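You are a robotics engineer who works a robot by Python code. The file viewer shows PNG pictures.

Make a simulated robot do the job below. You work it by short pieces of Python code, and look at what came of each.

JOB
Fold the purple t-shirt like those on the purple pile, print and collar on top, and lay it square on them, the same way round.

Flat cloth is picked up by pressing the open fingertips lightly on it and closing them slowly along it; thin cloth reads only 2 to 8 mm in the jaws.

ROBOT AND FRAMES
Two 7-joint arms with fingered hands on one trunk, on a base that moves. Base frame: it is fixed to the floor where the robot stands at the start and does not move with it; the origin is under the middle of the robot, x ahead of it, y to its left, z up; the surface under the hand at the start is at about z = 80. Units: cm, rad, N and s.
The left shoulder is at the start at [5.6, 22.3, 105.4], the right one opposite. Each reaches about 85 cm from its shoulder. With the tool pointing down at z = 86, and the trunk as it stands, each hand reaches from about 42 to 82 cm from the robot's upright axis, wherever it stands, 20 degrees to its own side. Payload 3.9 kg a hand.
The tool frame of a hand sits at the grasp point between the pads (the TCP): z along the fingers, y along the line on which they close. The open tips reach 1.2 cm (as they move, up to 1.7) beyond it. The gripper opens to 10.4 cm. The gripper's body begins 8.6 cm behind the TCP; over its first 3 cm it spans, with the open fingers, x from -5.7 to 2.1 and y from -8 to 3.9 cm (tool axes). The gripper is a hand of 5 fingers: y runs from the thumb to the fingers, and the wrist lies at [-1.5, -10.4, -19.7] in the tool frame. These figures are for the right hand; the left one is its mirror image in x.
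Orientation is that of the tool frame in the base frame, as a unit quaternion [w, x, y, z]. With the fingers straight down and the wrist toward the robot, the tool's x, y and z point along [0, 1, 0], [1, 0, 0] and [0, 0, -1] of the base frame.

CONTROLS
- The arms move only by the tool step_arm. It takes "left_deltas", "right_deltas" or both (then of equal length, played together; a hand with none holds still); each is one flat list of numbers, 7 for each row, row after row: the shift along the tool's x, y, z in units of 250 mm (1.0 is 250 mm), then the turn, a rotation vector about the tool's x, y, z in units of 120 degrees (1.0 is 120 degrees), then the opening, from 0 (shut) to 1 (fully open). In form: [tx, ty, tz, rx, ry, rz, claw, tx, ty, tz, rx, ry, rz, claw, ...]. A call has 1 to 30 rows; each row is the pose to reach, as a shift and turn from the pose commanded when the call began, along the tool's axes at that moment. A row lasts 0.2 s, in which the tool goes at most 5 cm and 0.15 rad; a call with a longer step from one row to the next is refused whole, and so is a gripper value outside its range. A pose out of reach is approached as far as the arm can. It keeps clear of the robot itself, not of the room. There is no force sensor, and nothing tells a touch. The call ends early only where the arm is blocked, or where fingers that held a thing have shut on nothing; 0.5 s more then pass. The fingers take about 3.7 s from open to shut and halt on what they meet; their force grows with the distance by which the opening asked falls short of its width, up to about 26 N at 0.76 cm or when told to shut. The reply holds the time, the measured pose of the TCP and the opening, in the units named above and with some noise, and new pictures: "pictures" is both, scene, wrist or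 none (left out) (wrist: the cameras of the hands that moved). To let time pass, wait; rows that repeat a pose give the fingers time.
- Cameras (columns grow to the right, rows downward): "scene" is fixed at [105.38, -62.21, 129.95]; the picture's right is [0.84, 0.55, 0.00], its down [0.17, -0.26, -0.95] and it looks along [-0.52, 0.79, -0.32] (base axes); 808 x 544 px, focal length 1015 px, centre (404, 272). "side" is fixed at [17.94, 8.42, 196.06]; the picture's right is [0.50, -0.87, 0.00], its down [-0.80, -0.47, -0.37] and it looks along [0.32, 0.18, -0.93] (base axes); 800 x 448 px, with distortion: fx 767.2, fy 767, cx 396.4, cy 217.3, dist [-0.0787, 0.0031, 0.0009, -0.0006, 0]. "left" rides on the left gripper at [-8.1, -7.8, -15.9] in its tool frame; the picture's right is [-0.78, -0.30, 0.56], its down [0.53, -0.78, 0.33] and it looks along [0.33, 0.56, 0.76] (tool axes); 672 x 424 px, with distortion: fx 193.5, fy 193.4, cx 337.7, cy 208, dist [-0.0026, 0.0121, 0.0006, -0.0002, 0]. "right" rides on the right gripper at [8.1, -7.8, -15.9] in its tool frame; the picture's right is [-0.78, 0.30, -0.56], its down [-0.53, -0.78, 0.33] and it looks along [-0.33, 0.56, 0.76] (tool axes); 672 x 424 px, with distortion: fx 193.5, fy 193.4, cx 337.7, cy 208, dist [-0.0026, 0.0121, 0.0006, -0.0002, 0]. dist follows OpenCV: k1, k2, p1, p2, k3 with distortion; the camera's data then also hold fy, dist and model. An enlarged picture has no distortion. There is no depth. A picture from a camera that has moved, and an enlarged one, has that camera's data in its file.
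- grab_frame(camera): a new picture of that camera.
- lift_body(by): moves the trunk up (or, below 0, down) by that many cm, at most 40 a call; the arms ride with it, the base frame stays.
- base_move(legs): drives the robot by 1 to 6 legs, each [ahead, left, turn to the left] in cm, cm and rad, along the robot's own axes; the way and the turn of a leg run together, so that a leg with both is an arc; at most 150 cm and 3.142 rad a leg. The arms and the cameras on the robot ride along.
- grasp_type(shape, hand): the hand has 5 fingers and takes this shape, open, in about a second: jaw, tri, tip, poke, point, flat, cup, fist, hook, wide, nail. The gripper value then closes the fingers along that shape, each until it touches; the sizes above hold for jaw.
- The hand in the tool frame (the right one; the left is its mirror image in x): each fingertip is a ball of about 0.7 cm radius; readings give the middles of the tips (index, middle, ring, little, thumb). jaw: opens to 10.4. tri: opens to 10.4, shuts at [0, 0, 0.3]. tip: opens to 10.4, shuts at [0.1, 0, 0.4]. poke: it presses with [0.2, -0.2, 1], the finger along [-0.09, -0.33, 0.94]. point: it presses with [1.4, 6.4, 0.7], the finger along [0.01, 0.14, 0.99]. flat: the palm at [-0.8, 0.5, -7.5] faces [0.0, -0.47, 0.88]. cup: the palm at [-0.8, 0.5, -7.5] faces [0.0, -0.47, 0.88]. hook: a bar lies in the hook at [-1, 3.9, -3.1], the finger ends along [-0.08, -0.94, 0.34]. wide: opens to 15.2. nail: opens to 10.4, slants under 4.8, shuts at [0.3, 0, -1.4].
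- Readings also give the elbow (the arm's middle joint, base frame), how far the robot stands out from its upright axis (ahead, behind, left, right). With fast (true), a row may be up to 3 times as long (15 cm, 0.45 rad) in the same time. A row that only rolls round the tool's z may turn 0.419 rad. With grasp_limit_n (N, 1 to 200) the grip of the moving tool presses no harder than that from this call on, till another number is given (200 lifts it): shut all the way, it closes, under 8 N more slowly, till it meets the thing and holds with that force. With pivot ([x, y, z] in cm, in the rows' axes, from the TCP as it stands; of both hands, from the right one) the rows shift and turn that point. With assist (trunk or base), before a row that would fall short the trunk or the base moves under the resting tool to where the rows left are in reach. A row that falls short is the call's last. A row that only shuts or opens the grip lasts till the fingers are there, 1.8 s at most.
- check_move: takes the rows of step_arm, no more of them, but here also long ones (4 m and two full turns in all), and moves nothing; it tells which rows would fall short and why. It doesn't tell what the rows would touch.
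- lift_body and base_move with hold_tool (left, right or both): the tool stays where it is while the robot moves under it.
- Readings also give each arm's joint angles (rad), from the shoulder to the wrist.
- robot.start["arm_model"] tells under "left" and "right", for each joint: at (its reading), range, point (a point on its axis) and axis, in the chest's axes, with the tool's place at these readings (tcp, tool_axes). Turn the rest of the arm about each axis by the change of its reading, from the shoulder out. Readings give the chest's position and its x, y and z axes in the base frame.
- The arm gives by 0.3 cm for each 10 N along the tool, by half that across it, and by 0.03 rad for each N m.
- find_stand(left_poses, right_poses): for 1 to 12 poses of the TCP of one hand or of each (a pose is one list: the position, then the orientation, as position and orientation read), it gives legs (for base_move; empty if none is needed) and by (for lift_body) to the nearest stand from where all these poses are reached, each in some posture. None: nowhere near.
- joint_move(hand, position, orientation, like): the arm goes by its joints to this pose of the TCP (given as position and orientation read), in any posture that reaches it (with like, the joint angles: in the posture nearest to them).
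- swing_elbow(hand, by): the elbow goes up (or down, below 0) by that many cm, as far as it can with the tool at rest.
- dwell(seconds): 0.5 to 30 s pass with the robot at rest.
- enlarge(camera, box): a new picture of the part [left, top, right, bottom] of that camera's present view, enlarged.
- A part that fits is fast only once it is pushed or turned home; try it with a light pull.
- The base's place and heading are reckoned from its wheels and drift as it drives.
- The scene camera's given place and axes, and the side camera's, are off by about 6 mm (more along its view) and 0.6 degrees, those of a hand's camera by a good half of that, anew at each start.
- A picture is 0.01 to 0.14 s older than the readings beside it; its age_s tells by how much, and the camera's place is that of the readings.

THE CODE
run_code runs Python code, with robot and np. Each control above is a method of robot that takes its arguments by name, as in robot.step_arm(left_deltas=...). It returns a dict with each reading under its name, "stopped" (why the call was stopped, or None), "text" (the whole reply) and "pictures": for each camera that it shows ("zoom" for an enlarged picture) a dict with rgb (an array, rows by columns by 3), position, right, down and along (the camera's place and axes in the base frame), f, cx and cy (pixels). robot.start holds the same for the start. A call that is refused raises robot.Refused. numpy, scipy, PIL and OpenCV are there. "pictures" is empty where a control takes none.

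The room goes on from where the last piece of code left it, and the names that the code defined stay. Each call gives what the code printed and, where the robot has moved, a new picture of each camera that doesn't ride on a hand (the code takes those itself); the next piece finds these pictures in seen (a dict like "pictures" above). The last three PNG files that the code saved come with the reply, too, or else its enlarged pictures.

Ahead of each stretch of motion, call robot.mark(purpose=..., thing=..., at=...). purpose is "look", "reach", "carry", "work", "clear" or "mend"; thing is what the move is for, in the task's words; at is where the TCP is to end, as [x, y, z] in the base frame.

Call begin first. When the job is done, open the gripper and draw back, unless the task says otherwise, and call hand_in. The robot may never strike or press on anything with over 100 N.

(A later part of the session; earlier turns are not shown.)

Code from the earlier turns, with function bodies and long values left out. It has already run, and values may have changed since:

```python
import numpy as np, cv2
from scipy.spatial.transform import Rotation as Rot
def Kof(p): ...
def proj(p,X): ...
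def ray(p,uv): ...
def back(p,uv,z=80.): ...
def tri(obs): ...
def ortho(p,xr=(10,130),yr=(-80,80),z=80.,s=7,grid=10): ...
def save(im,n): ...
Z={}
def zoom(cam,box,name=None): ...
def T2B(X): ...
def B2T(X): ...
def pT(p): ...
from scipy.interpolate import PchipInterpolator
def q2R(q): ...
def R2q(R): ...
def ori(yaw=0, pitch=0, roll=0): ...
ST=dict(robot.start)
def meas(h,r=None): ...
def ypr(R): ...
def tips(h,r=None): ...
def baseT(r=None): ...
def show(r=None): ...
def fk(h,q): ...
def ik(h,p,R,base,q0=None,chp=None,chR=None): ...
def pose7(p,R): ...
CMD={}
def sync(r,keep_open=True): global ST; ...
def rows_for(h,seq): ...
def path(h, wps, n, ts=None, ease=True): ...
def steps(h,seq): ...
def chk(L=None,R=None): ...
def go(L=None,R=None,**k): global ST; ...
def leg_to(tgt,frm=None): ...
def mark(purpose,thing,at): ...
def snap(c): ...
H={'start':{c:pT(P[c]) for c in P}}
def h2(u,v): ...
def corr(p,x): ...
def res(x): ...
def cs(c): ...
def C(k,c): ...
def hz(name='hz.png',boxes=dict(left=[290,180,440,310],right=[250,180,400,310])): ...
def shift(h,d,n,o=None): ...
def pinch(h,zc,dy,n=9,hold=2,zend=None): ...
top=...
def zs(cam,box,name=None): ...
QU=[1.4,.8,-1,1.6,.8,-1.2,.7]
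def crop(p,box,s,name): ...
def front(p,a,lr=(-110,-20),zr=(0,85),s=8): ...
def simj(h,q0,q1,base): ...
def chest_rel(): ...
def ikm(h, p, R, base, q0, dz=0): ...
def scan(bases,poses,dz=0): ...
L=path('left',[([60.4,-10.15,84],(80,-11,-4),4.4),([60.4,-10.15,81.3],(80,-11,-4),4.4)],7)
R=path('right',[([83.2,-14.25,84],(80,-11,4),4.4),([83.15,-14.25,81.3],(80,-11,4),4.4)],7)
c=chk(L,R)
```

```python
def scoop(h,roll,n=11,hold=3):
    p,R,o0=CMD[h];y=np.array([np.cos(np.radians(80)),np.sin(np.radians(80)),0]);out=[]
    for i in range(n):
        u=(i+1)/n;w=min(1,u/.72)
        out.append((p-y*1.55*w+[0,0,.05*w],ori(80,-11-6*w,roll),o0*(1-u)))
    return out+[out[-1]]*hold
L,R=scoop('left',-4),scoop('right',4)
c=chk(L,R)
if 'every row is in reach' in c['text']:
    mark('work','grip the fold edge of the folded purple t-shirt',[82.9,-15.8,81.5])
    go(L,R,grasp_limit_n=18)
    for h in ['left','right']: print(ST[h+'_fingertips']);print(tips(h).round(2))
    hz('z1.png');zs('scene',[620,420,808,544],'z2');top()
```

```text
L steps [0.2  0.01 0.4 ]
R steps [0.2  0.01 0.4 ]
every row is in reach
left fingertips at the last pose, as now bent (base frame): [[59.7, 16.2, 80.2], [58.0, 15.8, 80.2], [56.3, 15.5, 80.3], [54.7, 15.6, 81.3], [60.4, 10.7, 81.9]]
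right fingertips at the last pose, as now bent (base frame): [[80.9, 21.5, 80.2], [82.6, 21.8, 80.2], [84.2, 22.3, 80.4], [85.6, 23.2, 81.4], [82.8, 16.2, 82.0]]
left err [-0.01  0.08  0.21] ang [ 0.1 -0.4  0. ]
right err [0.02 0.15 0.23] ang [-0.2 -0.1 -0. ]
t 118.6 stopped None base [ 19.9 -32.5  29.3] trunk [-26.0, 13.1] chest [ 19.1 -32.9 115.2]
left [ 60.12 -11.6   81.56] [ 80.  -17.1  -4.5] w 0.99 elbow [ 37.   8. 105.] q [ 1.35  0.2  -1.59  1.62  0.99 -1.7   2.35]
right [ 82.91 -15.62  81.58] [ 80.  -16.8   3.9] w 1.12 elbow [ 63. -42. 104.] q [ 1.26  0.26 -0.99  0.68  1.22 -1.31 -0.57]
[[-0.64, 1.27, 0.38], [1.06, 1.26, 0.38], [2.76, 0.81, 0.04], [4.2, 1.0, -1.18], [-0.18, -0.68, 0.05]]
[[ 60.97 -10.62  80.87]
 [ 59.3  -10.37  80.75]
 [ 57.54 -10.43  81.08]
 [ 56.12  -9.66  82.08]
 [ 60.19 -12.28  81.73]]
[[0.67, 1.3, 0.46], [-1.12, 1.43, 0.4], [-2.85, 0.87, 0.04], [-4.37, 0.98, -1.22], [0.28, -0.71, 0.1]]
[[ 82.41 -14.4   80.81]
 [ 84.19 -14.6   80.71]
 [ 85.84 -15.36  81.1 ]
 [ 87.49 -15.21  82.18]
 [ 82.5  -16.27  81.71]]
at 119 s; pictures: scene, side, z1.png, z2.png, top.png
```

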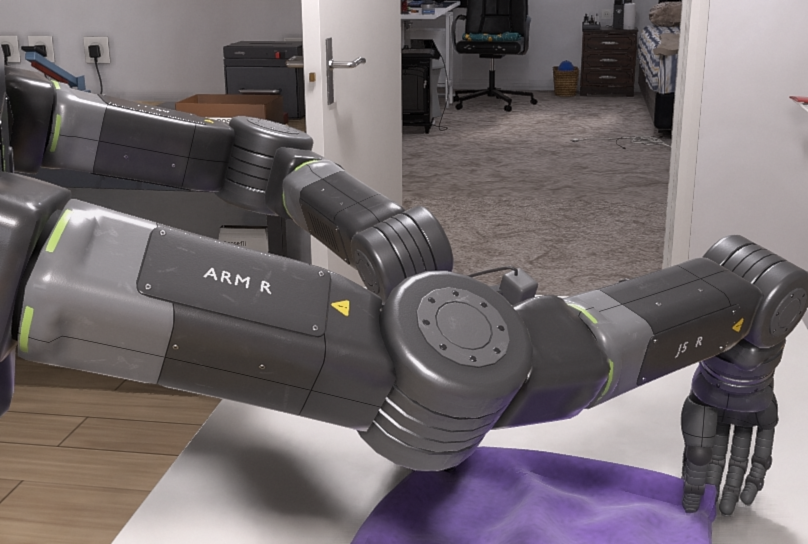

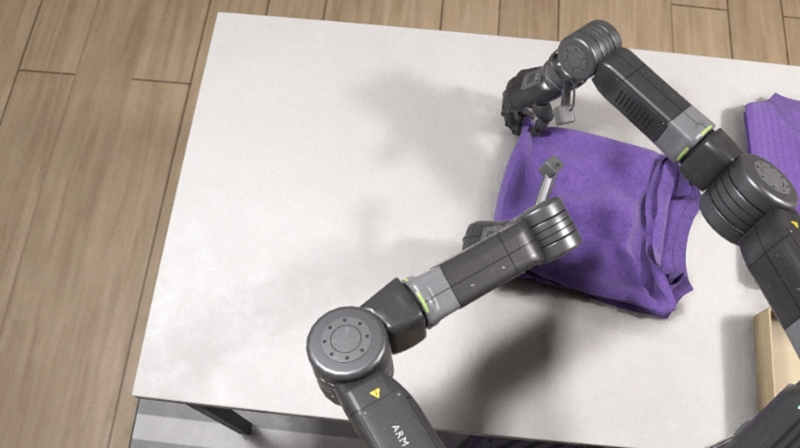

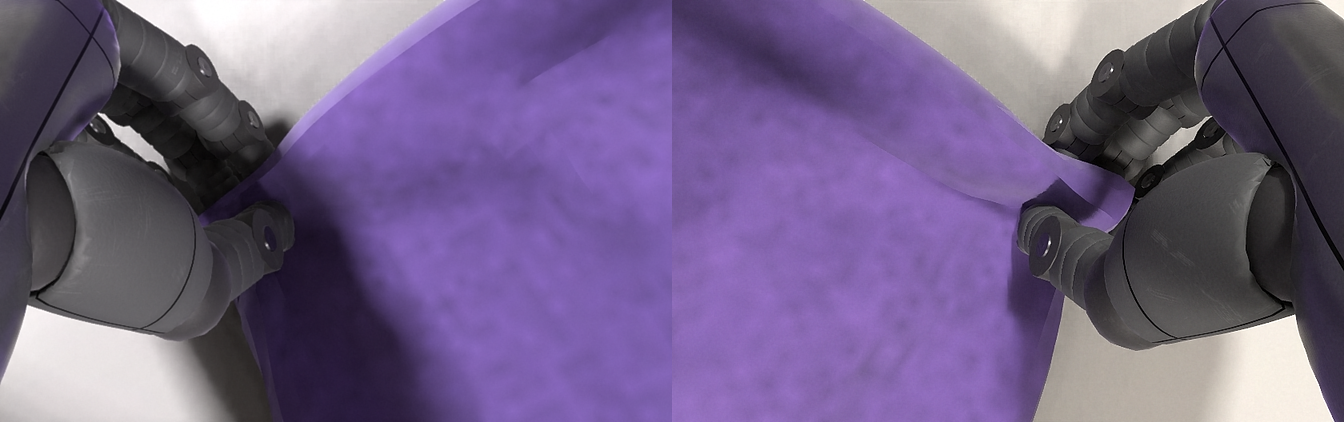

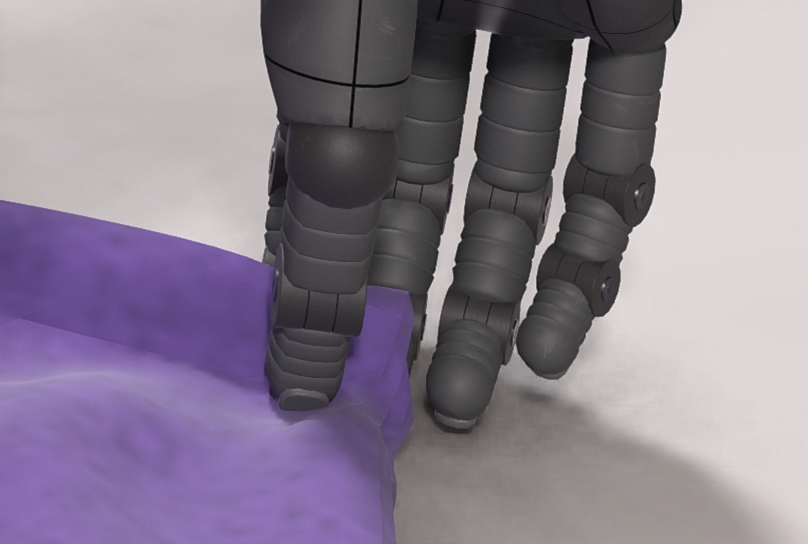

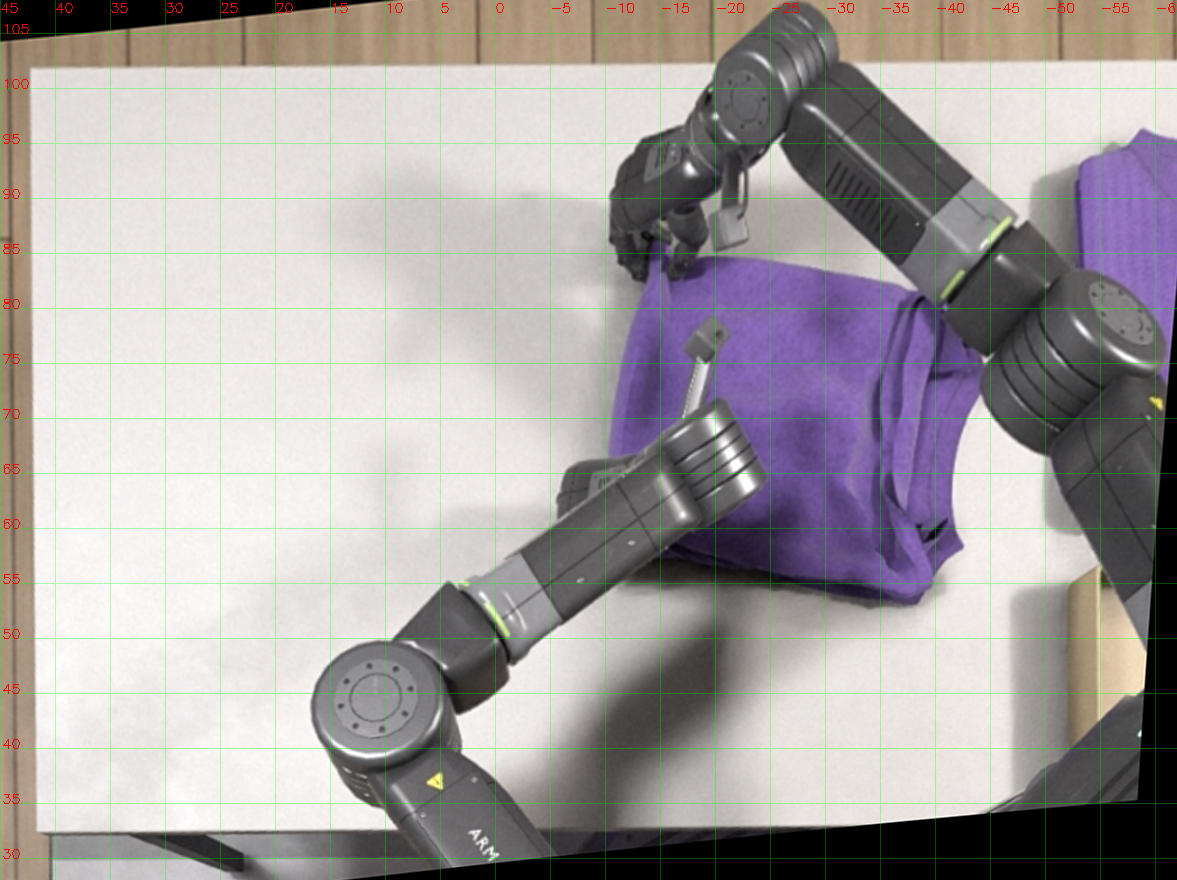

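```python
HALF=np.linalg.norm((CMD['left'][0]-CMD['right'][0])[:2])/2;print(HALF)
def both(M,psi,pitch,o=0,half=None):
    half=half or HALF;d=np.array([-np.sin(np.radians(psi)),np.cos(np.radians(psi)),0])*half
    return (np.array(M)+d,(psi,pitch,-4),o),(np.array(M)-d,(psi,pitch,4),o)
def state2():
    l,r=CMD['left'][0],CMD['right'][0];d=l-r
    return (l+r)/2,np.degrees(np.arctan2(-d[0],d[1])),(ypr(CMD['left'][1])[1]+ypr(CMD['right'][1])[1])/2
def path2(wps,n,ts):
    M,psi,pi=state2();A=np.array([np.r_[M,psi,pi]]+[np.r_[m,a,b] for m,a,b in wps]);f=PchipInterpolator(np.r_[0,ts],A)
    u=np.arange(1,n+1)/n;u=.45*u+.55*(3*u**2-2*u**3);L=[];R=[]
    for a in f(u):
        l,r=both(a[:3],a[3],a[4]);L.append((l[0],ori(*l[1]),0));R.append((r[0],ori(*r[1]),0))
    return L,R
print(state2())
def scan2(base,sts,dz=0):
    print(base)
    for M,psi,pi in sts:
        for h,(p,o,_) in zip(['left','right'],both(M,psi,pi)):
            q,e,el,m=ikm(h,p,ori(*o),base,np.array(QU),dz);print(f'   {h[0]} {M} {psi} {pi}: e{e:.1f} margin {m.min():.2f} j{m.argmin()+1} q {np.round(q,1)} el {el.round(0)}')
for b in ([14,-56,-5],[12,-62,0]): scan2(b,[([95,-66.5,117],0,35),([80,-66.5,100],0,30),([61.5,-66.5,87],0,25),([61.5,-66.5,87],0,45)])
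for wp in ([([70.7,-17.5,88],80,-12),([70.5,-19,102],66,8),([72,-14,121],42,30)],
           [([70.7,-17.5,88],80,-12),([71,-17,102],62,10),([75,-8,121],36,35)]):
    L,R=path2(wp,22,[.2,.55,1]);c=chk(L,R)
```

```text
11.558249218631678
(array([ 71.50584532, -13.72645202,  81.35      ]), np.float64(79.78382945890361), np.float64(-17.00000000000001))
[14, -56, -5]
   l [95, -66.5, 117] 0 35: e0.0 margin 0.51 j2 q [ 1.7  0.1 -1.1  0.8  0.5 -0.9  0.9] el [ 52. -35. 117.]
   r [95, -66.5, 117] 0 35: e0.0 margin 0.61 j4 q [ 1.7  0.2 -1.   0.6  0.8 -0.7  0.4] el [ 47. -87. 117.]
   l [80, -66.5, 100] 0 30: e0.0 margin 0.71 j6 q [ 1.3  0.4 -1.3  1.7  0.2 -1.3  1.3] el [ 50. -25. 106.]
   r [80, -66.5, 100] 0 30: e0.0 margin 0.88 j4 q [ 1.2  0.7 -1.   1.6  0.4 -0.9  0.9] el [ 38. -99. 105.]
   l [61.5, -66.5, 87] 0 25: e0.0 margin 0.37 j4 q [ 0.8  0.5 -1.2  2.1 -0.2 -1.6  1.3] el [ 41. -23.  92.]
   r [61.5, -66.5, 87] 0 25: e0.0 margin 0.31 j4 q [ 0.7  1.  -1.1  2.2  0.1 -1.   1.3] el [  26. -105.  100.]
   l [61.5, -66.5, 87] 0 45: e0.0 margin 0.42 j4 q [ 0.8  0.5 -1.5  2.1 -0.7 -1.6  1.5] el [ 40. -22.  92.]
   r [61.5, -66.5, 87] 0 45: e0.0 margin 0.35 j4 q [ 0.6  1.  -1.1  2.2 -0.7 -0.9  1.7] el [  23. -105.   98.]
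[12, -62, 0]
   l [95, -66.5, 117] 0 35: e0.0 margin 0.40 j2 q [ 1.7 -0.  -1.1  0.5  0.6 -0.7  0.6] el [ 48. -42. 119.]
   r [95, -66.5, 117] 0 35: e0.0 margin 0.60 j4 q [ 1.7  0.2 -1.   0.6  0.7 -0.7  0.5] el [ 48. -89. 118.]
   l [80, -66.5, 100] 0 30: e0.0 margin 0.82 j2 q [ 1.3  0.4 -1.1  1.6  0.2 -1.2  1.1] el [ 44. -28. 104.]
   r [80, -66.5, 100] 0 30: e0.0 margin 0.88 j4 q [ 1.2  0.6 -1.   1.6  0.3 -1.   1. ] el [  41. -102.  105.]
   l [61.5, -66.5, 87] 0 25: e0.0 margin 0.39 j4 q [ 0.9  0.6 -1.2  2.1 -0.1 -1.4  1.3] el [ 36. -23.  95.]
   r [61.5, -66.5, 87] 0 25: e0.0 margin 0.32 j4 q [ 0.8  0.9 -1.1  2.2 -0.  -1.2  1.3] el [  30. -108.   99.]
   l [61.5, -66.5, 87] 0 45: e0.0 margin 0.42 j4 q [ 0.7  0.6 -1.4  2.1 -0.6 -1.3  1.5] el [ 33. -23.  93.]
   r [61.5, -66.5, 87] 0 45: e0.0 margin 0.36 j4 q [ 0.6  0.9 -1.2  2.2 -0.6 -1.1  1.6] el [  27. -108.   97.]
L steps [2.48 0.08 0.  ]
R steps [2.51 0.08 0.  ]
every row is in reach
left fingertips at the last pose, as now bent (base frame): [[61.9, 21.9, 121.3], [60.4, 22.5, 121.3], [58.6, 22.9, 121.1], [57.1, 23.0, 122.2], [60.8, 20.4, 120.6]]
right fingertips at the last pose, as now bent (base frame): [[81.8, 12.9, 121.4], [83.5, 12.3, 121.3], [84.8, 11.0, 121.2], [86.1, 10.0, 122.3], [81.4, 11.1, 120.6]]
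L steps [2.77 0.1  0.  ]
R steps [2.48 0.1  0.  ]
every row is in reach
left fingertips at the last pose, as now bent (base frame): [[62.9, 29.5, 121.4], [61.4, 30.3, 121.4], [59.7, 30.9, 121.2], [58.1, 31.1, 122.2], [61.6, 28.2, 120.5]]
right fingertips at the last pose, as now bent (base frame): [[81.7, 18.5, 121.5], [83.3, 17.7, 121.4], [84.5, 16.3, 121.3], [85.6, 15.1, 122.3], [81.2, 16.8, 120.6]]
at 119 s; pictures: scene, side
```

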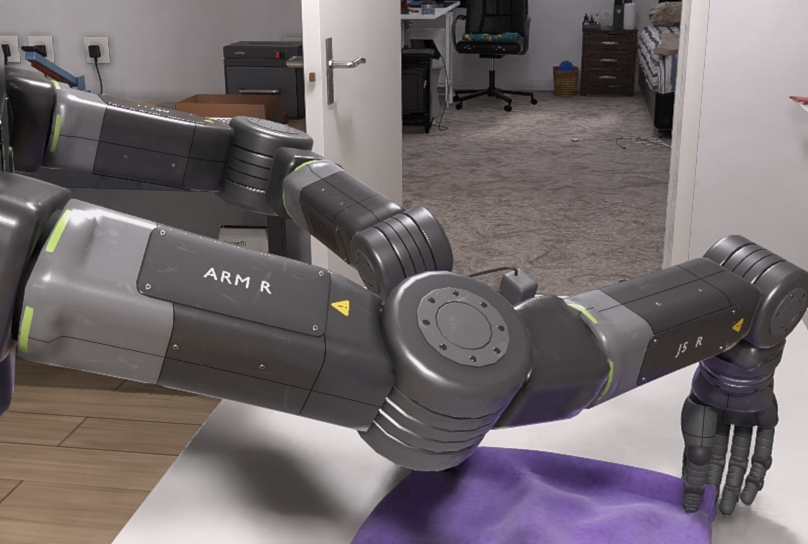

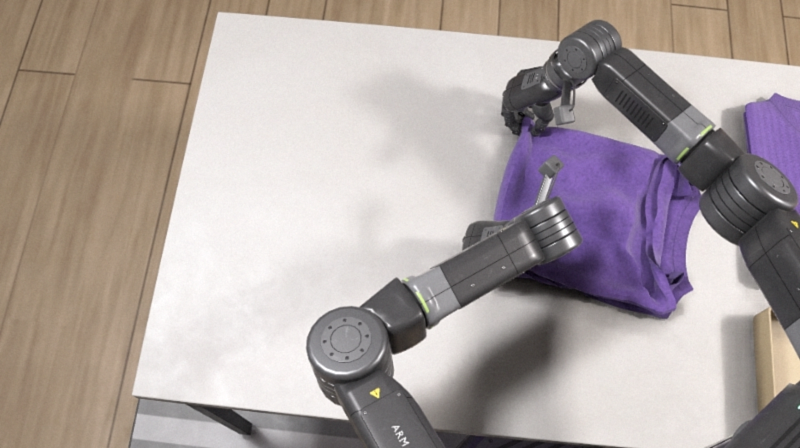

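```python
L,R=path2([([70.8,-17,87.5],80,-13),([70.3,-19,95],75,-3)],10,[.48,1]);c=chk(L,R)
if 'every row is in reach' in c['text']:
    mark('carry','folded purple t-shirt',[82,-66.5,121])
    go(L,R)
    for h in ['left','right']: print(ST[h+'_fingertips'])
    hz('z1.png',boxes=dict(left=[270,170,490,350],right=[200,170,420,350]));top()
```

```text
L steps [1.83 0.05 0.  ]
R steps [1.89 0.05 0.  ]
every row is in reach
left fingertips at the last pose, as now bent (base frame): [[60.9, 10.5, 94.6], [59.2, 10.2, 94.6], [57.6, 9.5, 94.7], [56.1, 9.5, 95.8], [60.8, 8.5, 95.0]]
right fingertips at the last pose, as now bent (base frame): [[82.4, 13.9, 94.6], [84.2, 14.2, 94.5], [86.0, 13.9, 94.8], [87.5, 14.4, 95.9], [83.1, 12.0, 95.0]]
left err [-0.04 -0.   -0.03] ang [-0.1 -0.  -0.3]
right err [-0.08  0.01  0.01] ang [-0.1 -0.1 -0. ]
t 122.2 stopped None base [ 19.9 -32.5  29.3] trunk [-26.0, 13.1] chest [ 19.2 -33.  115.2]
left [ 59.1  -16.01  94.97] [75.3 -3.  -4. ] w 0.7 elbow [ 41.   2. 121.] q [ 1.85 -0.   -1.77  1.73  1.36 -1.78  2.52]
right [ 81.38 -21.98  95.01] [75.  -2.9  3.9] w 0.99 elbow [ 64. -55. 105.] q [ 1.22  0.66 -0.85  1.35  1.36 -1.37 -0.27]
[[-0.67, 1.23, 0.4], [1.15, 1.04, 0.43], [2.8, 0.62, 0.09], [4.32, 0.76, -1.14], [-0.17, -0.68, 0.08]]
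[[0.48, 1.22, 0.35], [-1.07, 1.33, 0.35], [-2.86, 0.71, -0.01], [-4.35, 0.96, -1.19], [0.19, -0.59, 0.08]]
at 123 s; pictures: scene, side, z1.png, top.png
```

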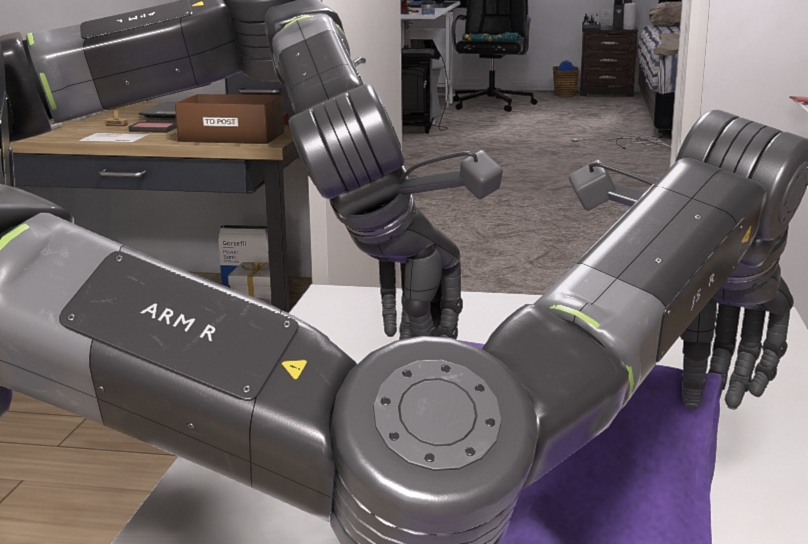

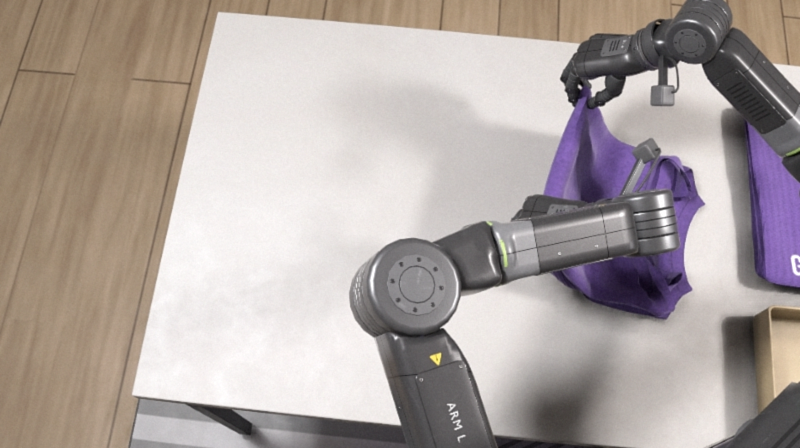

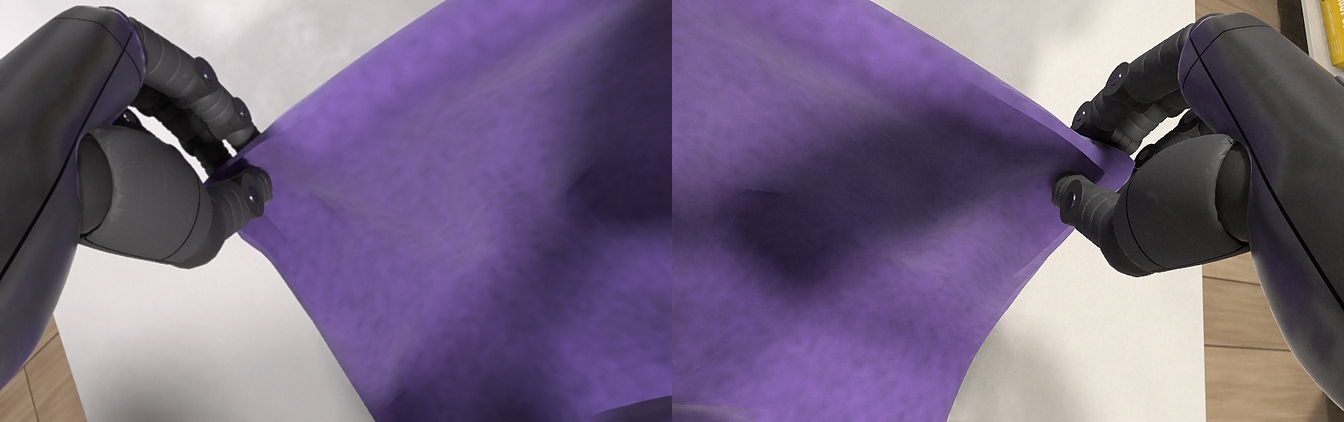

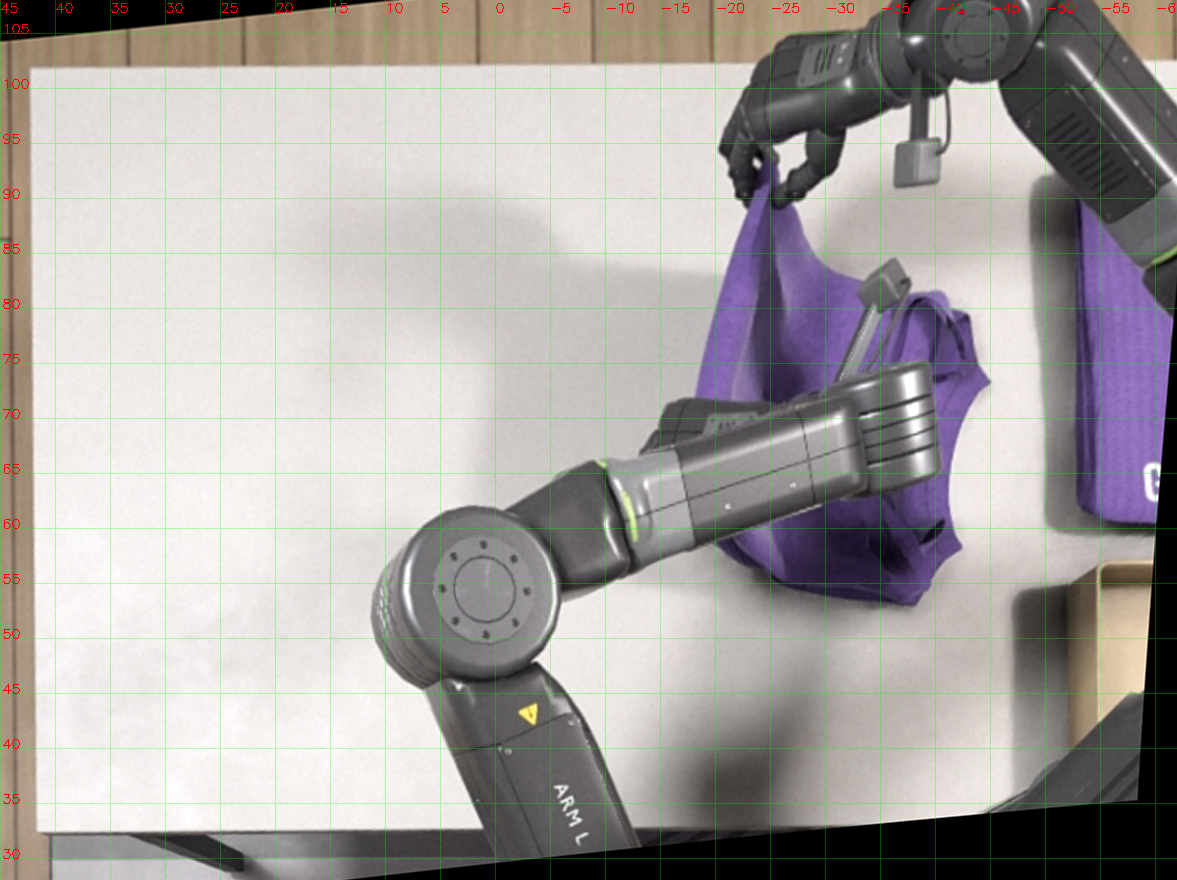

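```python
L,R=path2([([71,-19.5,106],63,8),([75,-13,121],37,27)],16,[.42,1]);c=chk(L,R)
if 'every row is in reach' in c['text']:
    go(L,R)
    for h in ['left','right']: print(ST[h+'_fingertips'])
    hz('z1.png',boxes=dict(left=[270,150,672,424],right=[0,150,402,424]))
```

```text
L steps [2.56 0.07 0.  ]
R steps [2.09 0.07 0.  ]
every row is in reach
left fingertips at the last pose, as now bent (base frame): [[64.9, 24.7, 121.2], [63.3, 25.6, 121.1], [61.5, 25.9, 121.0], [59.9, 26.3, 122.1], [63.6, 23.3, 120.6]]
right fingertips at the last pose, as now bent (base frame): [[84.0, 14.1, 121.3], [85.4, 13.4, 121.2], [86.6, 11.9, 121.2], [87.8, 10.9, 122.3], [83.4, 12.4, 120.7]]
left err [-0.09  0.04 -0.03] ang [0.  0.1 0. ]
right err [-0.12  0.01  0.05] ang [0.  0.3 0.1]
t 127.7 stopped None base [ 19.9 -32.5  29.3] trunk [-26.0, 13.1] chest [ 19.2 -32.9 115.1]
left [ 67.95  -3.73 120.97] [37.  27.  -3.9] w 0.7 elbow [ 30.   9. 132.] q [ 2.26  0.34 -1.72  1.72  1.04 -1.43  1.58]
right [ 81.83 -22.22 121.05] [36.9 27.   4.4] w 0.83 elbow [ 65. -57. 112.] q [ 1.5   0.75 -0.72  1.77  0.92 -1.41  0.62]
[[-0.67, 1.23, 0.4], [1.09, 1.05, 0.38], [2.8, 0.62, 0.09], [4.32, 0.76, -1.14], [-0.46, -0.63, 0.07]]
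[[0.72, 1.41, 0.5], [-1.08, 1.32, 0.49], [-2.84, 0.6, -0.04], [-4.28, 0.8, -1.25], [0.13, -0.51, 0.01]]
at 128 s; pictures: scene, side, z1.png
```

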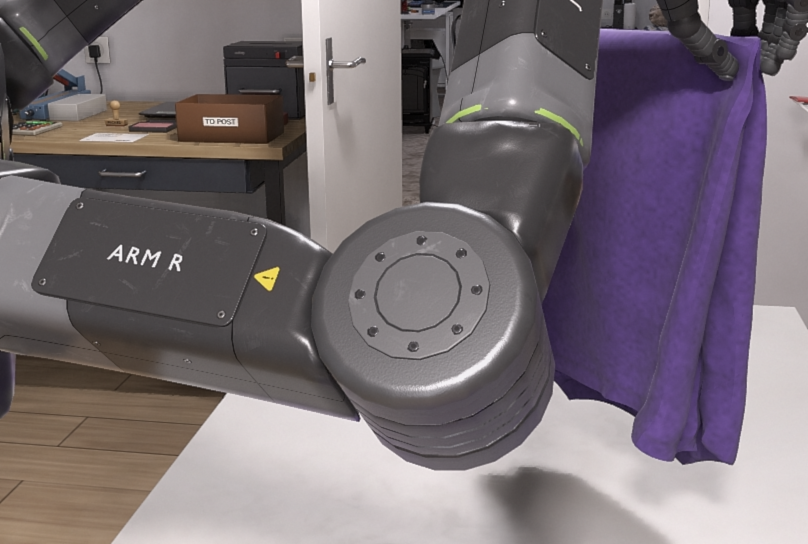

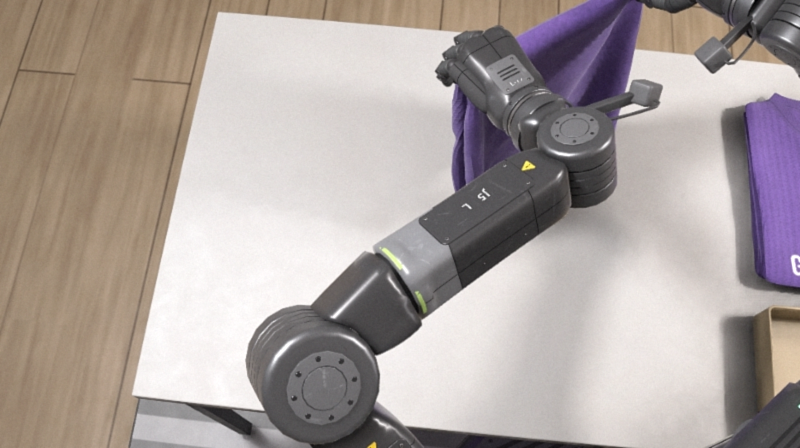

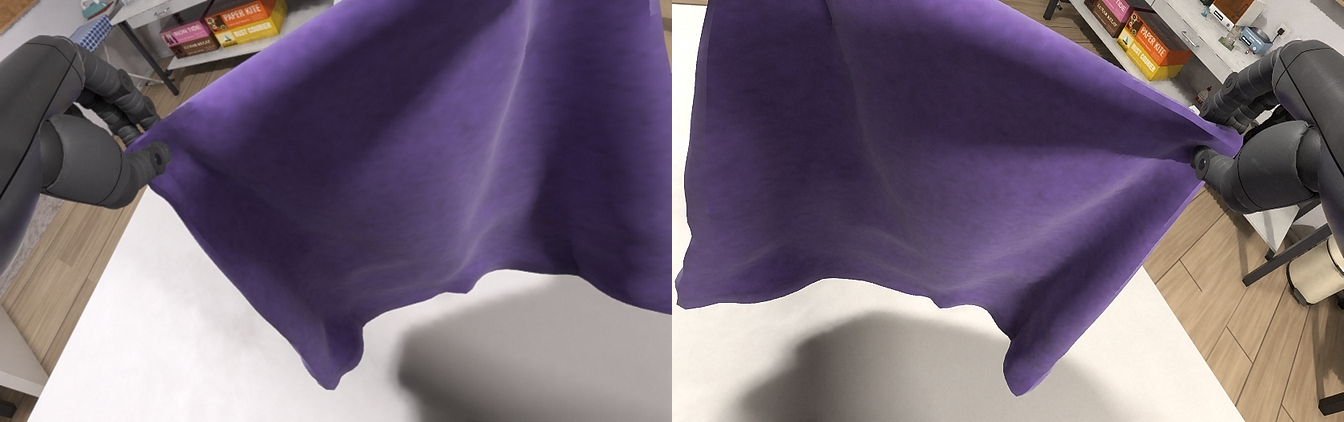

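```python
H['h9']={c:snap(c) for c in ['left','right','side','scene']};H['h9']['st']=ST
def virt(p,M,psi,f=420,pitchdeg=52,size=(672,560)):
    # re-render a hand picture as from a level camera looking along psi and down
    K,d,R,c=Kof(p);ps,pt=np.radians(psi),np.radians(pitchdeg)
    al=np.array([np.cos(ps)*np.cos(pt),np.sin(ps)*np.cos(pt),-np.sin(pt)]);ri=np.array([np.sin(ps),-np.cos(ps),0]);dn=np.cross(al,ri)
    u,v=np.meshgrid(np.arange(size[0]),np.arange(size[1]))
    D=al+((u.ravel()-size[0]/2)/f)[:,None]*ri+((v.ravel()-size[1]/2)/f)[:,None]*dn
    uv=proj(p,c+D*30).astype(np.float32)
    im=cv2.remap(p['rgb'],uv[:,0].reshape(u.shape),uv[:,1].reshape(u.shape),cv2.INTER_CUBIC)
    return dict(rgb=im,position=c,right=ri,down=dn,along=al,f=f,cx=size[0]/2,cy=size[1]/2)
VL=virt(C('h9','left'),None,37);VR=virt(C('h9','right'),None,37)
save(np.hstack([VL['rgb'],VR['rgb']]),'z1.png');zs('scene',[540,300,808,480],'z2')
```

```text
at 129 s; pictures: z1.png, z2.png
```

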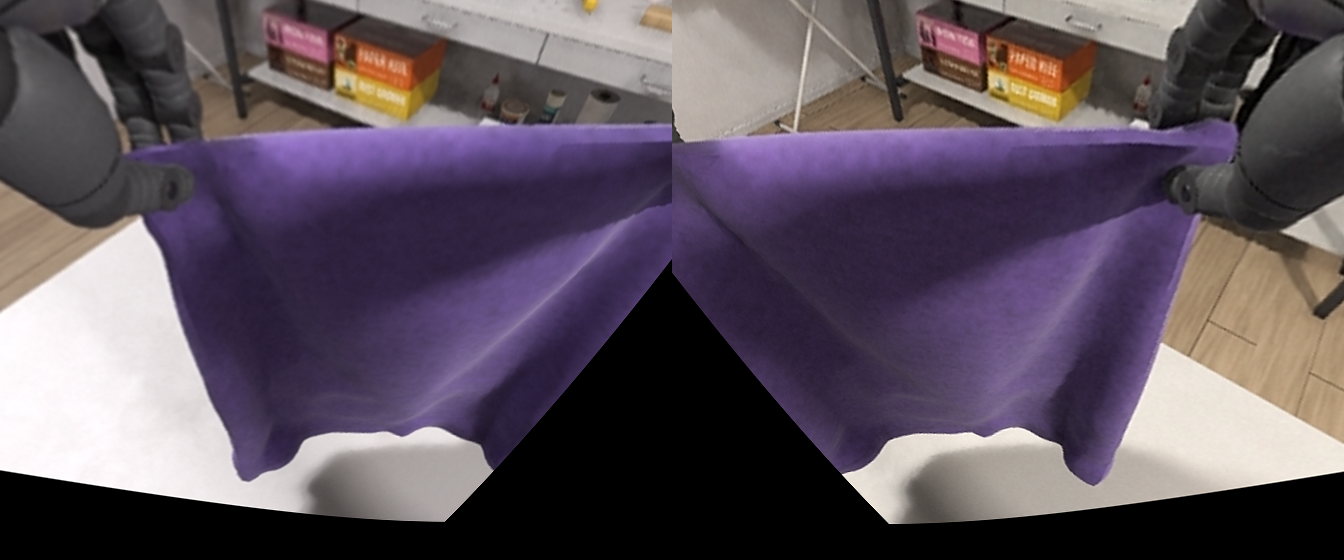

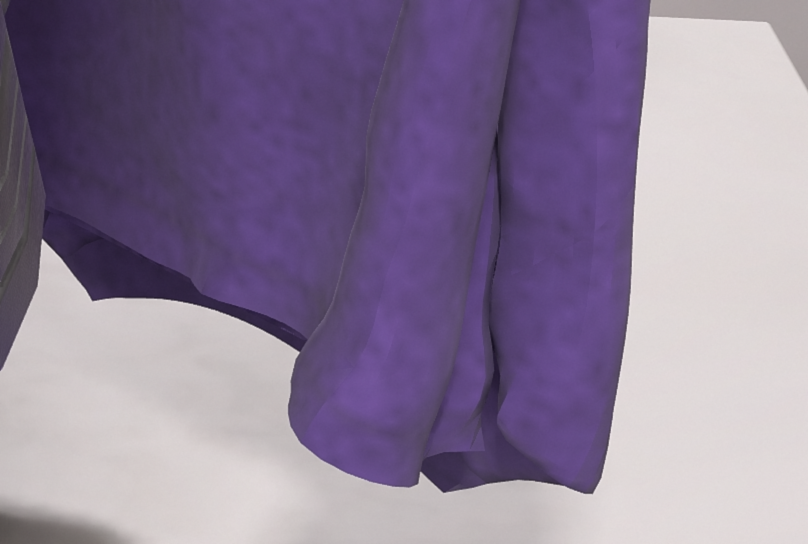

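```python
M,psi,pi=state2();Rz=Rot.from_euler('z',-psi,degrees=True)
def rel(X): return Rz.apply(X-M).round(1)
for n,o in {'kink':[(VL,(402,435)),(VR,(313,436)),(Z['z2'],(195,285))],'hem right':[(VR,(425,484)),(Z['z2'],(418,483))],'hem l':[(VL,(305,437)),(VR,(217,439))]}.items():
    X,e=tri(o);print(n,X.round(1),rel(X),e)
for n,uv in {'tipL':(93,300),'tipR':(445,491),'shR':(595,492)}.items():
    print(n,[rel(back(Z['z2'],[uv],z)[0]).tolist() for z in (86,87,88,89,90,91)])
print([rel(back(VL,[(248,481)],z)[0]).tolist() for z in (88,89,90)])
```

```text
kink [ 74.7 -15.5  91.4] [ -1.7  -1.8 -29.6] [array([-0. ,  0.9]), array([-0.9,  0.7]), array([ 5.7, -0.9])]
hem right [ 79.  -26.1  90.9] [ -4.7 -12.9 -30.1] [array([  6.3, -11.7]), array([-46. ,   8.7])]
hem l [69.2 -8.  90.5] [ -1.6   7.5 -30.5] [array([-0. ,  0.6]), array([ 0. , -0.6])]
tipL [[1.8, 8.0, -35.0], [0.6, 6.3, -34.0], [-0.7, 4.6, -33.0], [-2.0, 2.9, -32.0], [-3.3, 1.2, -31.0], [-4.6, -0.5, -30.0]]
tipR [[3.3, -7.2, -35.0], [2.0, -8.5, -34.0], [0.7, -9.9, -33.0], [-0.6, -11.2, -32.0], [-2.0, -12.6, -31.0], [-3.3, -13.9, -30.0]]
shR [[7.1, -9.3, -35.0], [5.7, -10.6, -34.0], [4.3, -11.9, -33.0], [2.9, -13.2, -32.0], [1.5, -14.5, -31.0], [0.1, -15.8, -30.0]]
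[[-4.9, 13.0, -33.0], [-5.1, 12.8, -32.0], [-5.4, 12.6, -31.0]]
at 129 s; pictures: none, as the robot has not moved
```

```python
print('things on the wooden table',back(C('start','right'),[h2(965,385),h2(985,420),h2(975,355)],80.).round(0))
mark('carry','folded purple t-shirt',[97.5,-66.5,120])
r=robot.base_move(legs=[leg_to([16,-57.5,-4])]);sync(r);show();print(state2())
H['h10']={c:snap(c) for c in ['left','right','side','scene']};H['h10']['st']=ST
VL=virt(C('h10','left'),None,0,f=330,pitchdeg=58);VR=virt(C('h10','right'),None,0,f=330,pitchdeg=58)
save(np.hstack([VL['rgb'],VR['rgb']]),'z1.png')
a=ortho(C('h10','left'),(30,106),(-100,-30),z=80,s=9,grid=5);b=ortho(C('h10','right'),(30,106),(-110,-40),z=80,s=9,grid=5)
save(np.hstack([a,b]),'o.png')
```

```text
things on the wooden table [[  88. -155.   80.]
 [  77. -161.   80.]
 [ 106. -177.   80.]]
t 131.7 stopped None base [ 15.9 -57.4  -4.3] trunk [-26.0, 13.1] chest [ 15.1 -57.7 115.1]
left [ 71.85 -59.93 120.99] [ 3.7 26.9 -3.9] w 0.7 elbow [ 47. -29. 132.] q [ 2.26  0.34 -1.72  1.72  1.04 -1.43  1.58]
right [ 73.32 -83.05 121.03] [ 3.7 27.1  4.3] w 0.83 elbow [  40. -103.  112.] q [ 1.5   0.75 -0.72  1.77  0.92 -1.41  0.62]
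(array([ 72.58757665, -71.49208586, 121.01      ]), np.float64(3.627907509183859), np.float64(27.015549294163208))
at 132 s; pictures: scene, side, z1.png, o.png
```

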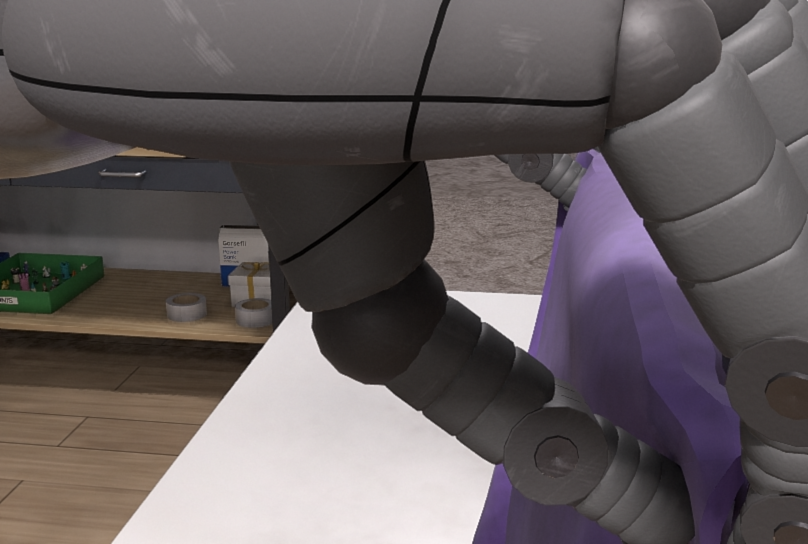

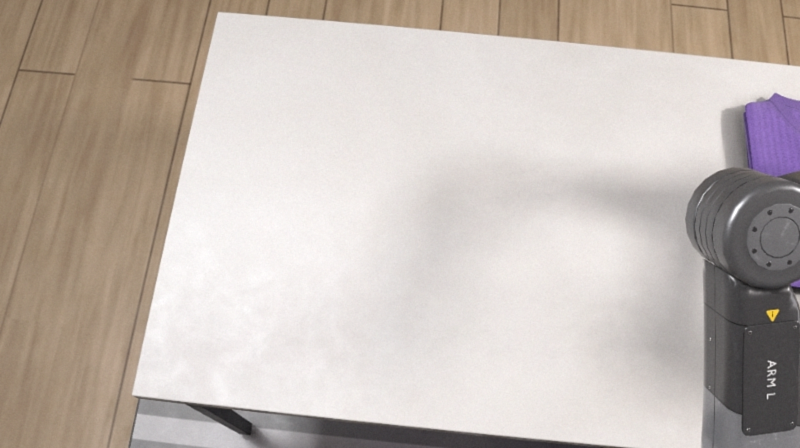

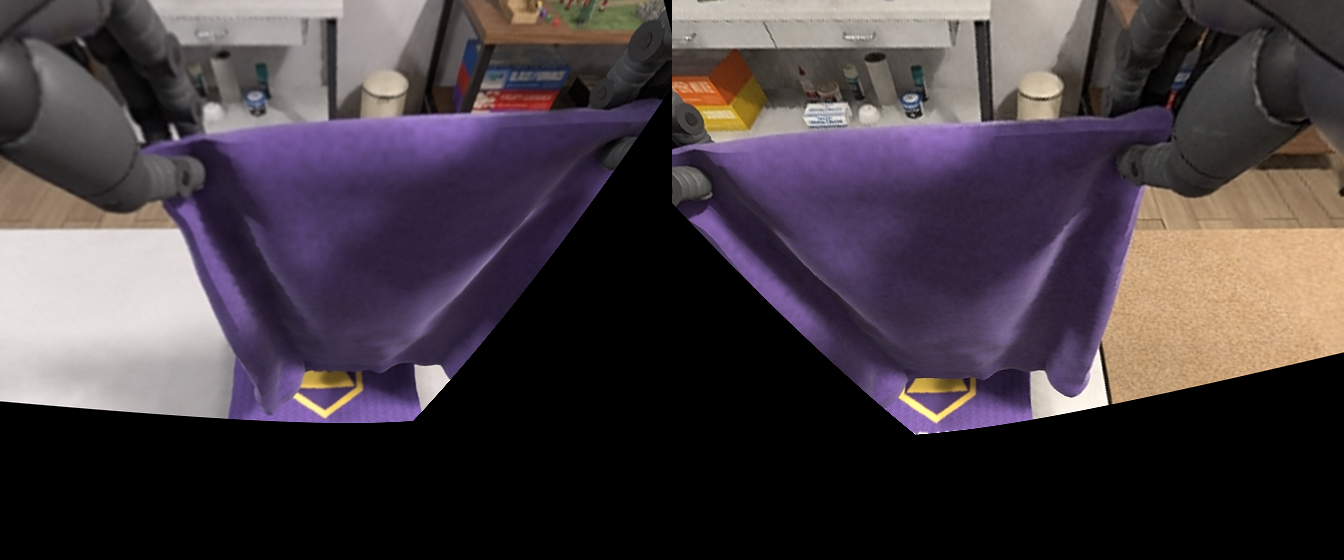

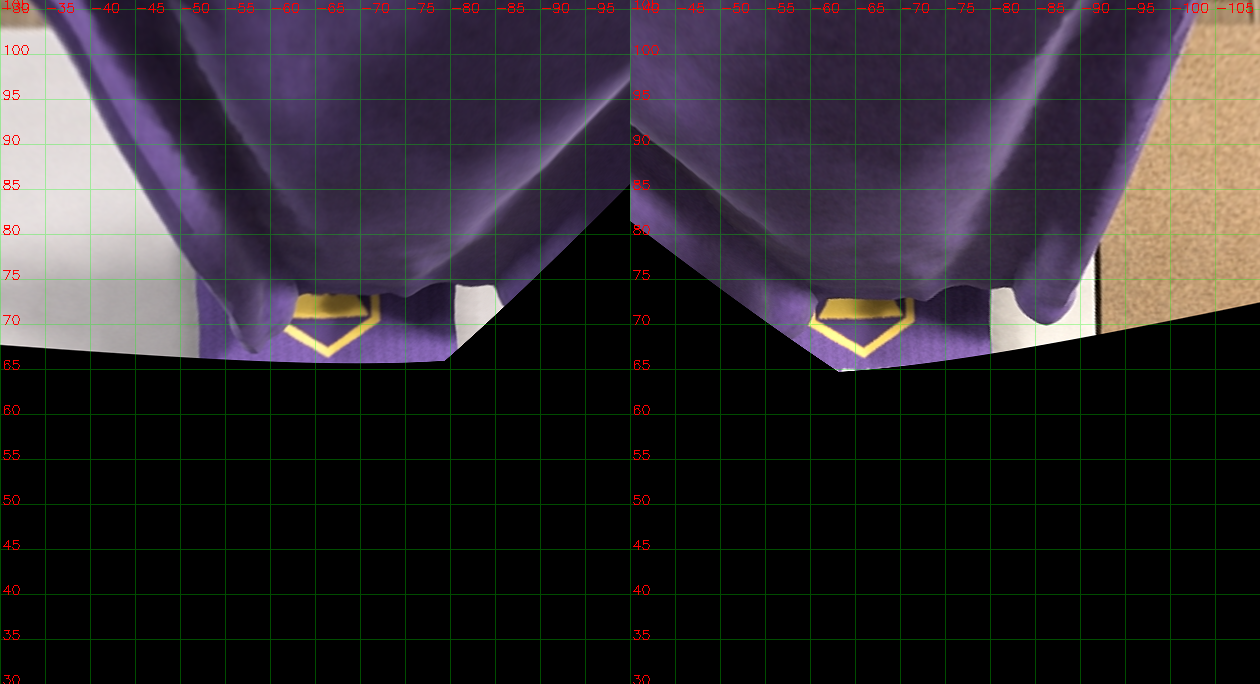

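```python
print('far edge',back(VL,[(20,230),(170,229)],79.9).round(1),back(VR,[(500,229),(660,228)],79.9).round(1))
print('vertex',tri([(VL,(326,416)),(VR,(937-672,421))]))
L,R=path2([([86,-67.8,121],2,33),([97.5,-66.3,120],1.2,38)],14,[.52,1]);c=chk(L,R)
if 'every row is in reach' in c['text']:
    mark('carry','folded purple t-shirt',[97.5,-66.3,120])
    go(L,R)
    H['h11']={c:snap(c) for c in ['left','right','side','scene']};H['h11']['st']=ST
    VL=virt(C('h11','left'),None,0,f=330,pitchdeg=58);VR=virt(C('h11','right'),None,0,f=330,pitchdeg=58)
    save(np.hstack([VL['rgb'],VR['rgb']]),'z1.png');zs('side',[700,20,800,180],'z2')
```

```text
far edge [[102.6  -2.9  79.9]
 [102.8 -33.8  79.9]] [[ 103.5 -110.5   79.9]
 [ 103.8 -143.8   79.9]]
vertex (array([ 66.08074001, -66.68715552,  82.85481376]), [array([0. , 0.1]), array([ 0. , -0.1])])
L steps [2.37 0.02 0.  ]
R steps [2.28 0.02 0.  ]
every row is in reach
left fingertips at the last pose, as now bent (base frame): [[112.4, -11.0, 120.5], [111.5, -9.5, 120.4], [110.5, -8.1, 120.2], [109.2, -6.9, 121.2], [110.9, -11.5, 119.6]]
right fingertips at the last pose, as now bent (base frame): [[121.7, -30.6, 120.5], [122.6, -32.1, 120.4], [122.5, -34.1, 120.2], [122.7, -35.6, 121.2], [120.5, -32.0, 119.7]]
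left err [-0.01 -0.04  0.09] ang [-0.2 -0.2 -0. ]
right err [-0.03 -0.03  0.  ] ang [ 0.  -0.   0.1]
t 139.1 stopped None base [ 15.9 -57.4  -4.3] trunk [-26.0, 13.1] chest [ 15.2 -57.6 115.2]
left [ 97.25 -54.78 120.09] [ 1.3 38.2 -4.2] w 0.7 elbow [ 52. -35. 124.] q [ 1.95  0.14 -1.78  0.74  0.88 -0.73  1.13]
right [ 97.71 -77.88 120.  ] [ 1.1 38.   4. ] w 0.83 elbow [ 49. -86. 117.] q [ 1.68  0.15 -0.82  0.58  0.69 -0.7   0.27]
at 139 s; pictures: scene, side, z1.png, z2.png
```

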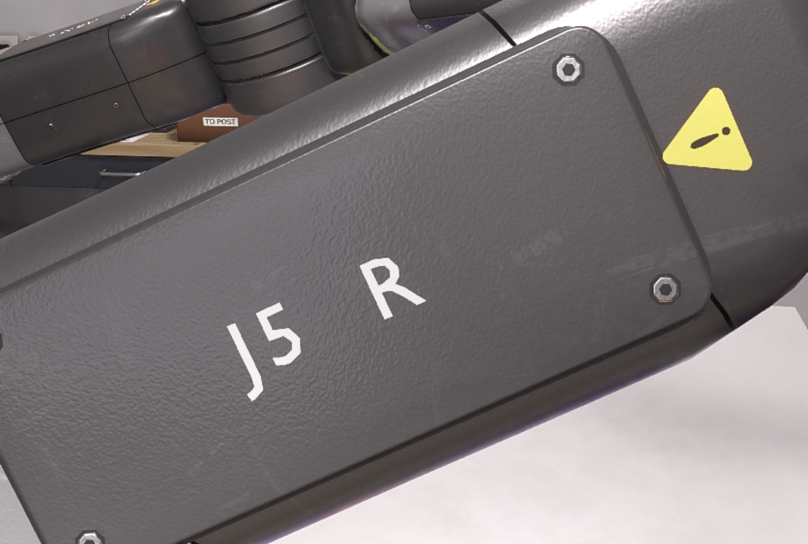

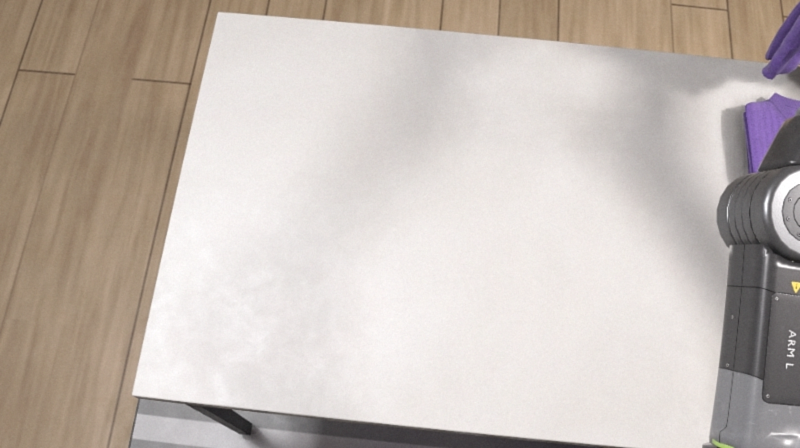

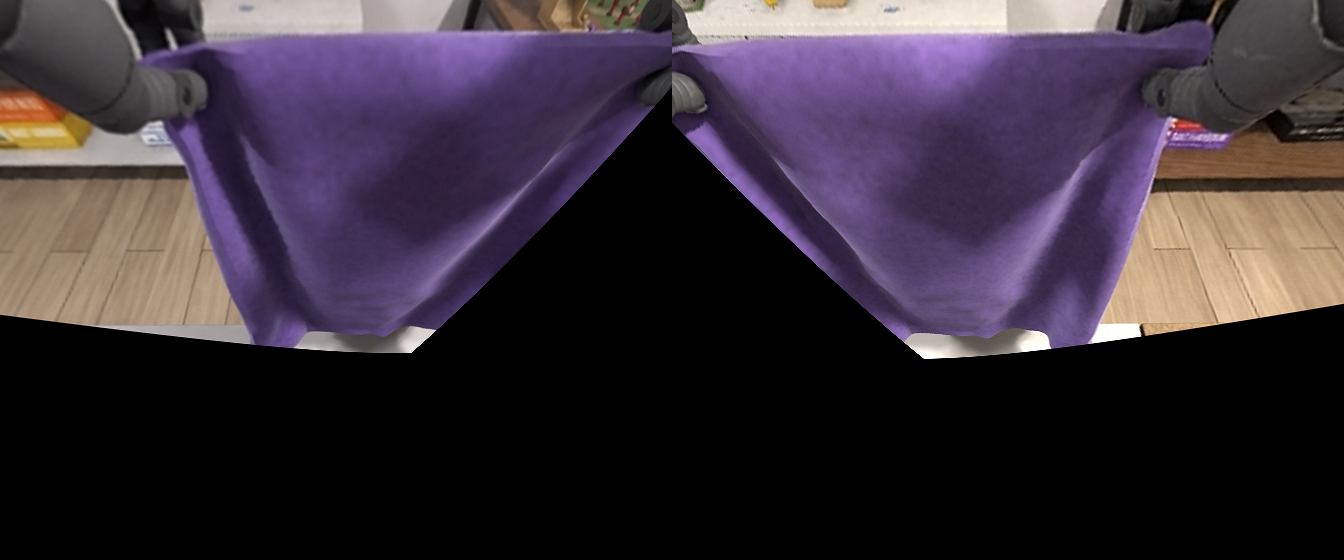

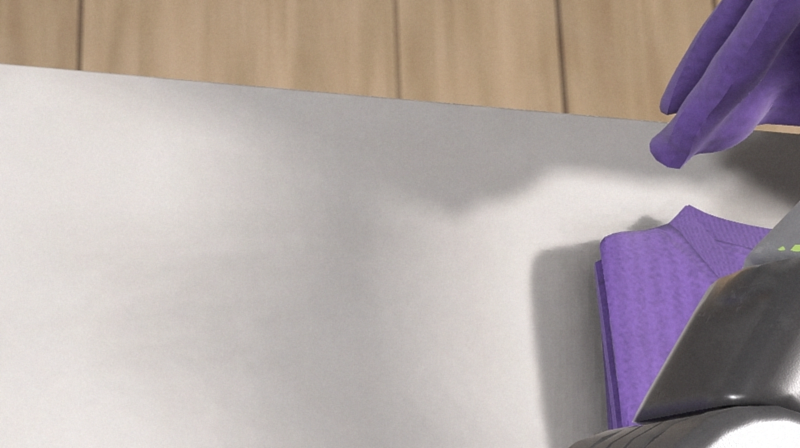

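```python
L,R=path2([([96.6,-66.3,115.8],1.2,37),([88,-66.4,109],1.2,34),([76,-66.6,98.5],1.2,31),([67,-66.8,90.6],1.2,29),([64.2,-66.85,88.2],1.2,28)],26,[.14,.37,.66,.89,1]);c=chk(L,R)
if 'every row is in reach' in c['text']:
    mark('carry','folded purple t-shirt',[61.8,-66.9,86.5])
    go(L,R)
    H['h12']={c:snap(c) for c in ['left','right','side','scene']};H['h12']['st']=ST
    VL=virt(C('h12','left'),None,0,f=260,pitchdeg=30,size=(672,460));VR=virt(C('h12','right'),None,0,f=260,pitchdeg=30,size=(672,460))
    save(np.hstack([VL['rgb'],VR['rgb']]),'z1.png');zs('side',[700,60,800,310],'z2')
```

```text
L steps [2.76 0.01 0.  ]
R steps [2.76 0.01 0.  ]
every row is in reach
left fingertips at the last pose, as now bent (base frame): [[82.3, -25.0, 88.5], [81.4, -23.4, 88.3], [80.3, -22.0, 88.2], [79.2, -20.8, 89.3], [80.6, -25.5, 87.9]]
right fingertips at the last pose, as now bent (base frame): [[91.5, -44.5, 88.4], [92.4, -46.1, 88.3], [92.3, -48.0, 88.3], [92.6, -49.5, 89.4], [90.2, -46.0, 87.9]]
left err [ 0.07 -0.05  0.03] ang [ 0.  -0.1 -0. ]
right err [ 0.02 -0.06 -0.04] ang [-0.1 -0.   0. ]
t 146.7 stopped None base [ 15.9 -57.4  -4.3] trunk [-26.0, 13.1] chest [ 15.  -57.6 115. ]
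left [ 64.03 -55.35  88.23] [ 1.2 28.  -4.1] w 0.7 elbow [ 52. -26. 112.] q [ 1.6   0.44 -2.05  2.15  0.18 -1.62  2.1 ]
right [ 64.47 -78.47  88.16] [ 1.2 28.1  4. ] w 0.83 elbow [  28. -105.   96.] q [ 0.59  0.89 -0.87  2.2   0.03 -1.05  1.14]
at 147 s; pictures: scene, side, z1.png, z2.png
```

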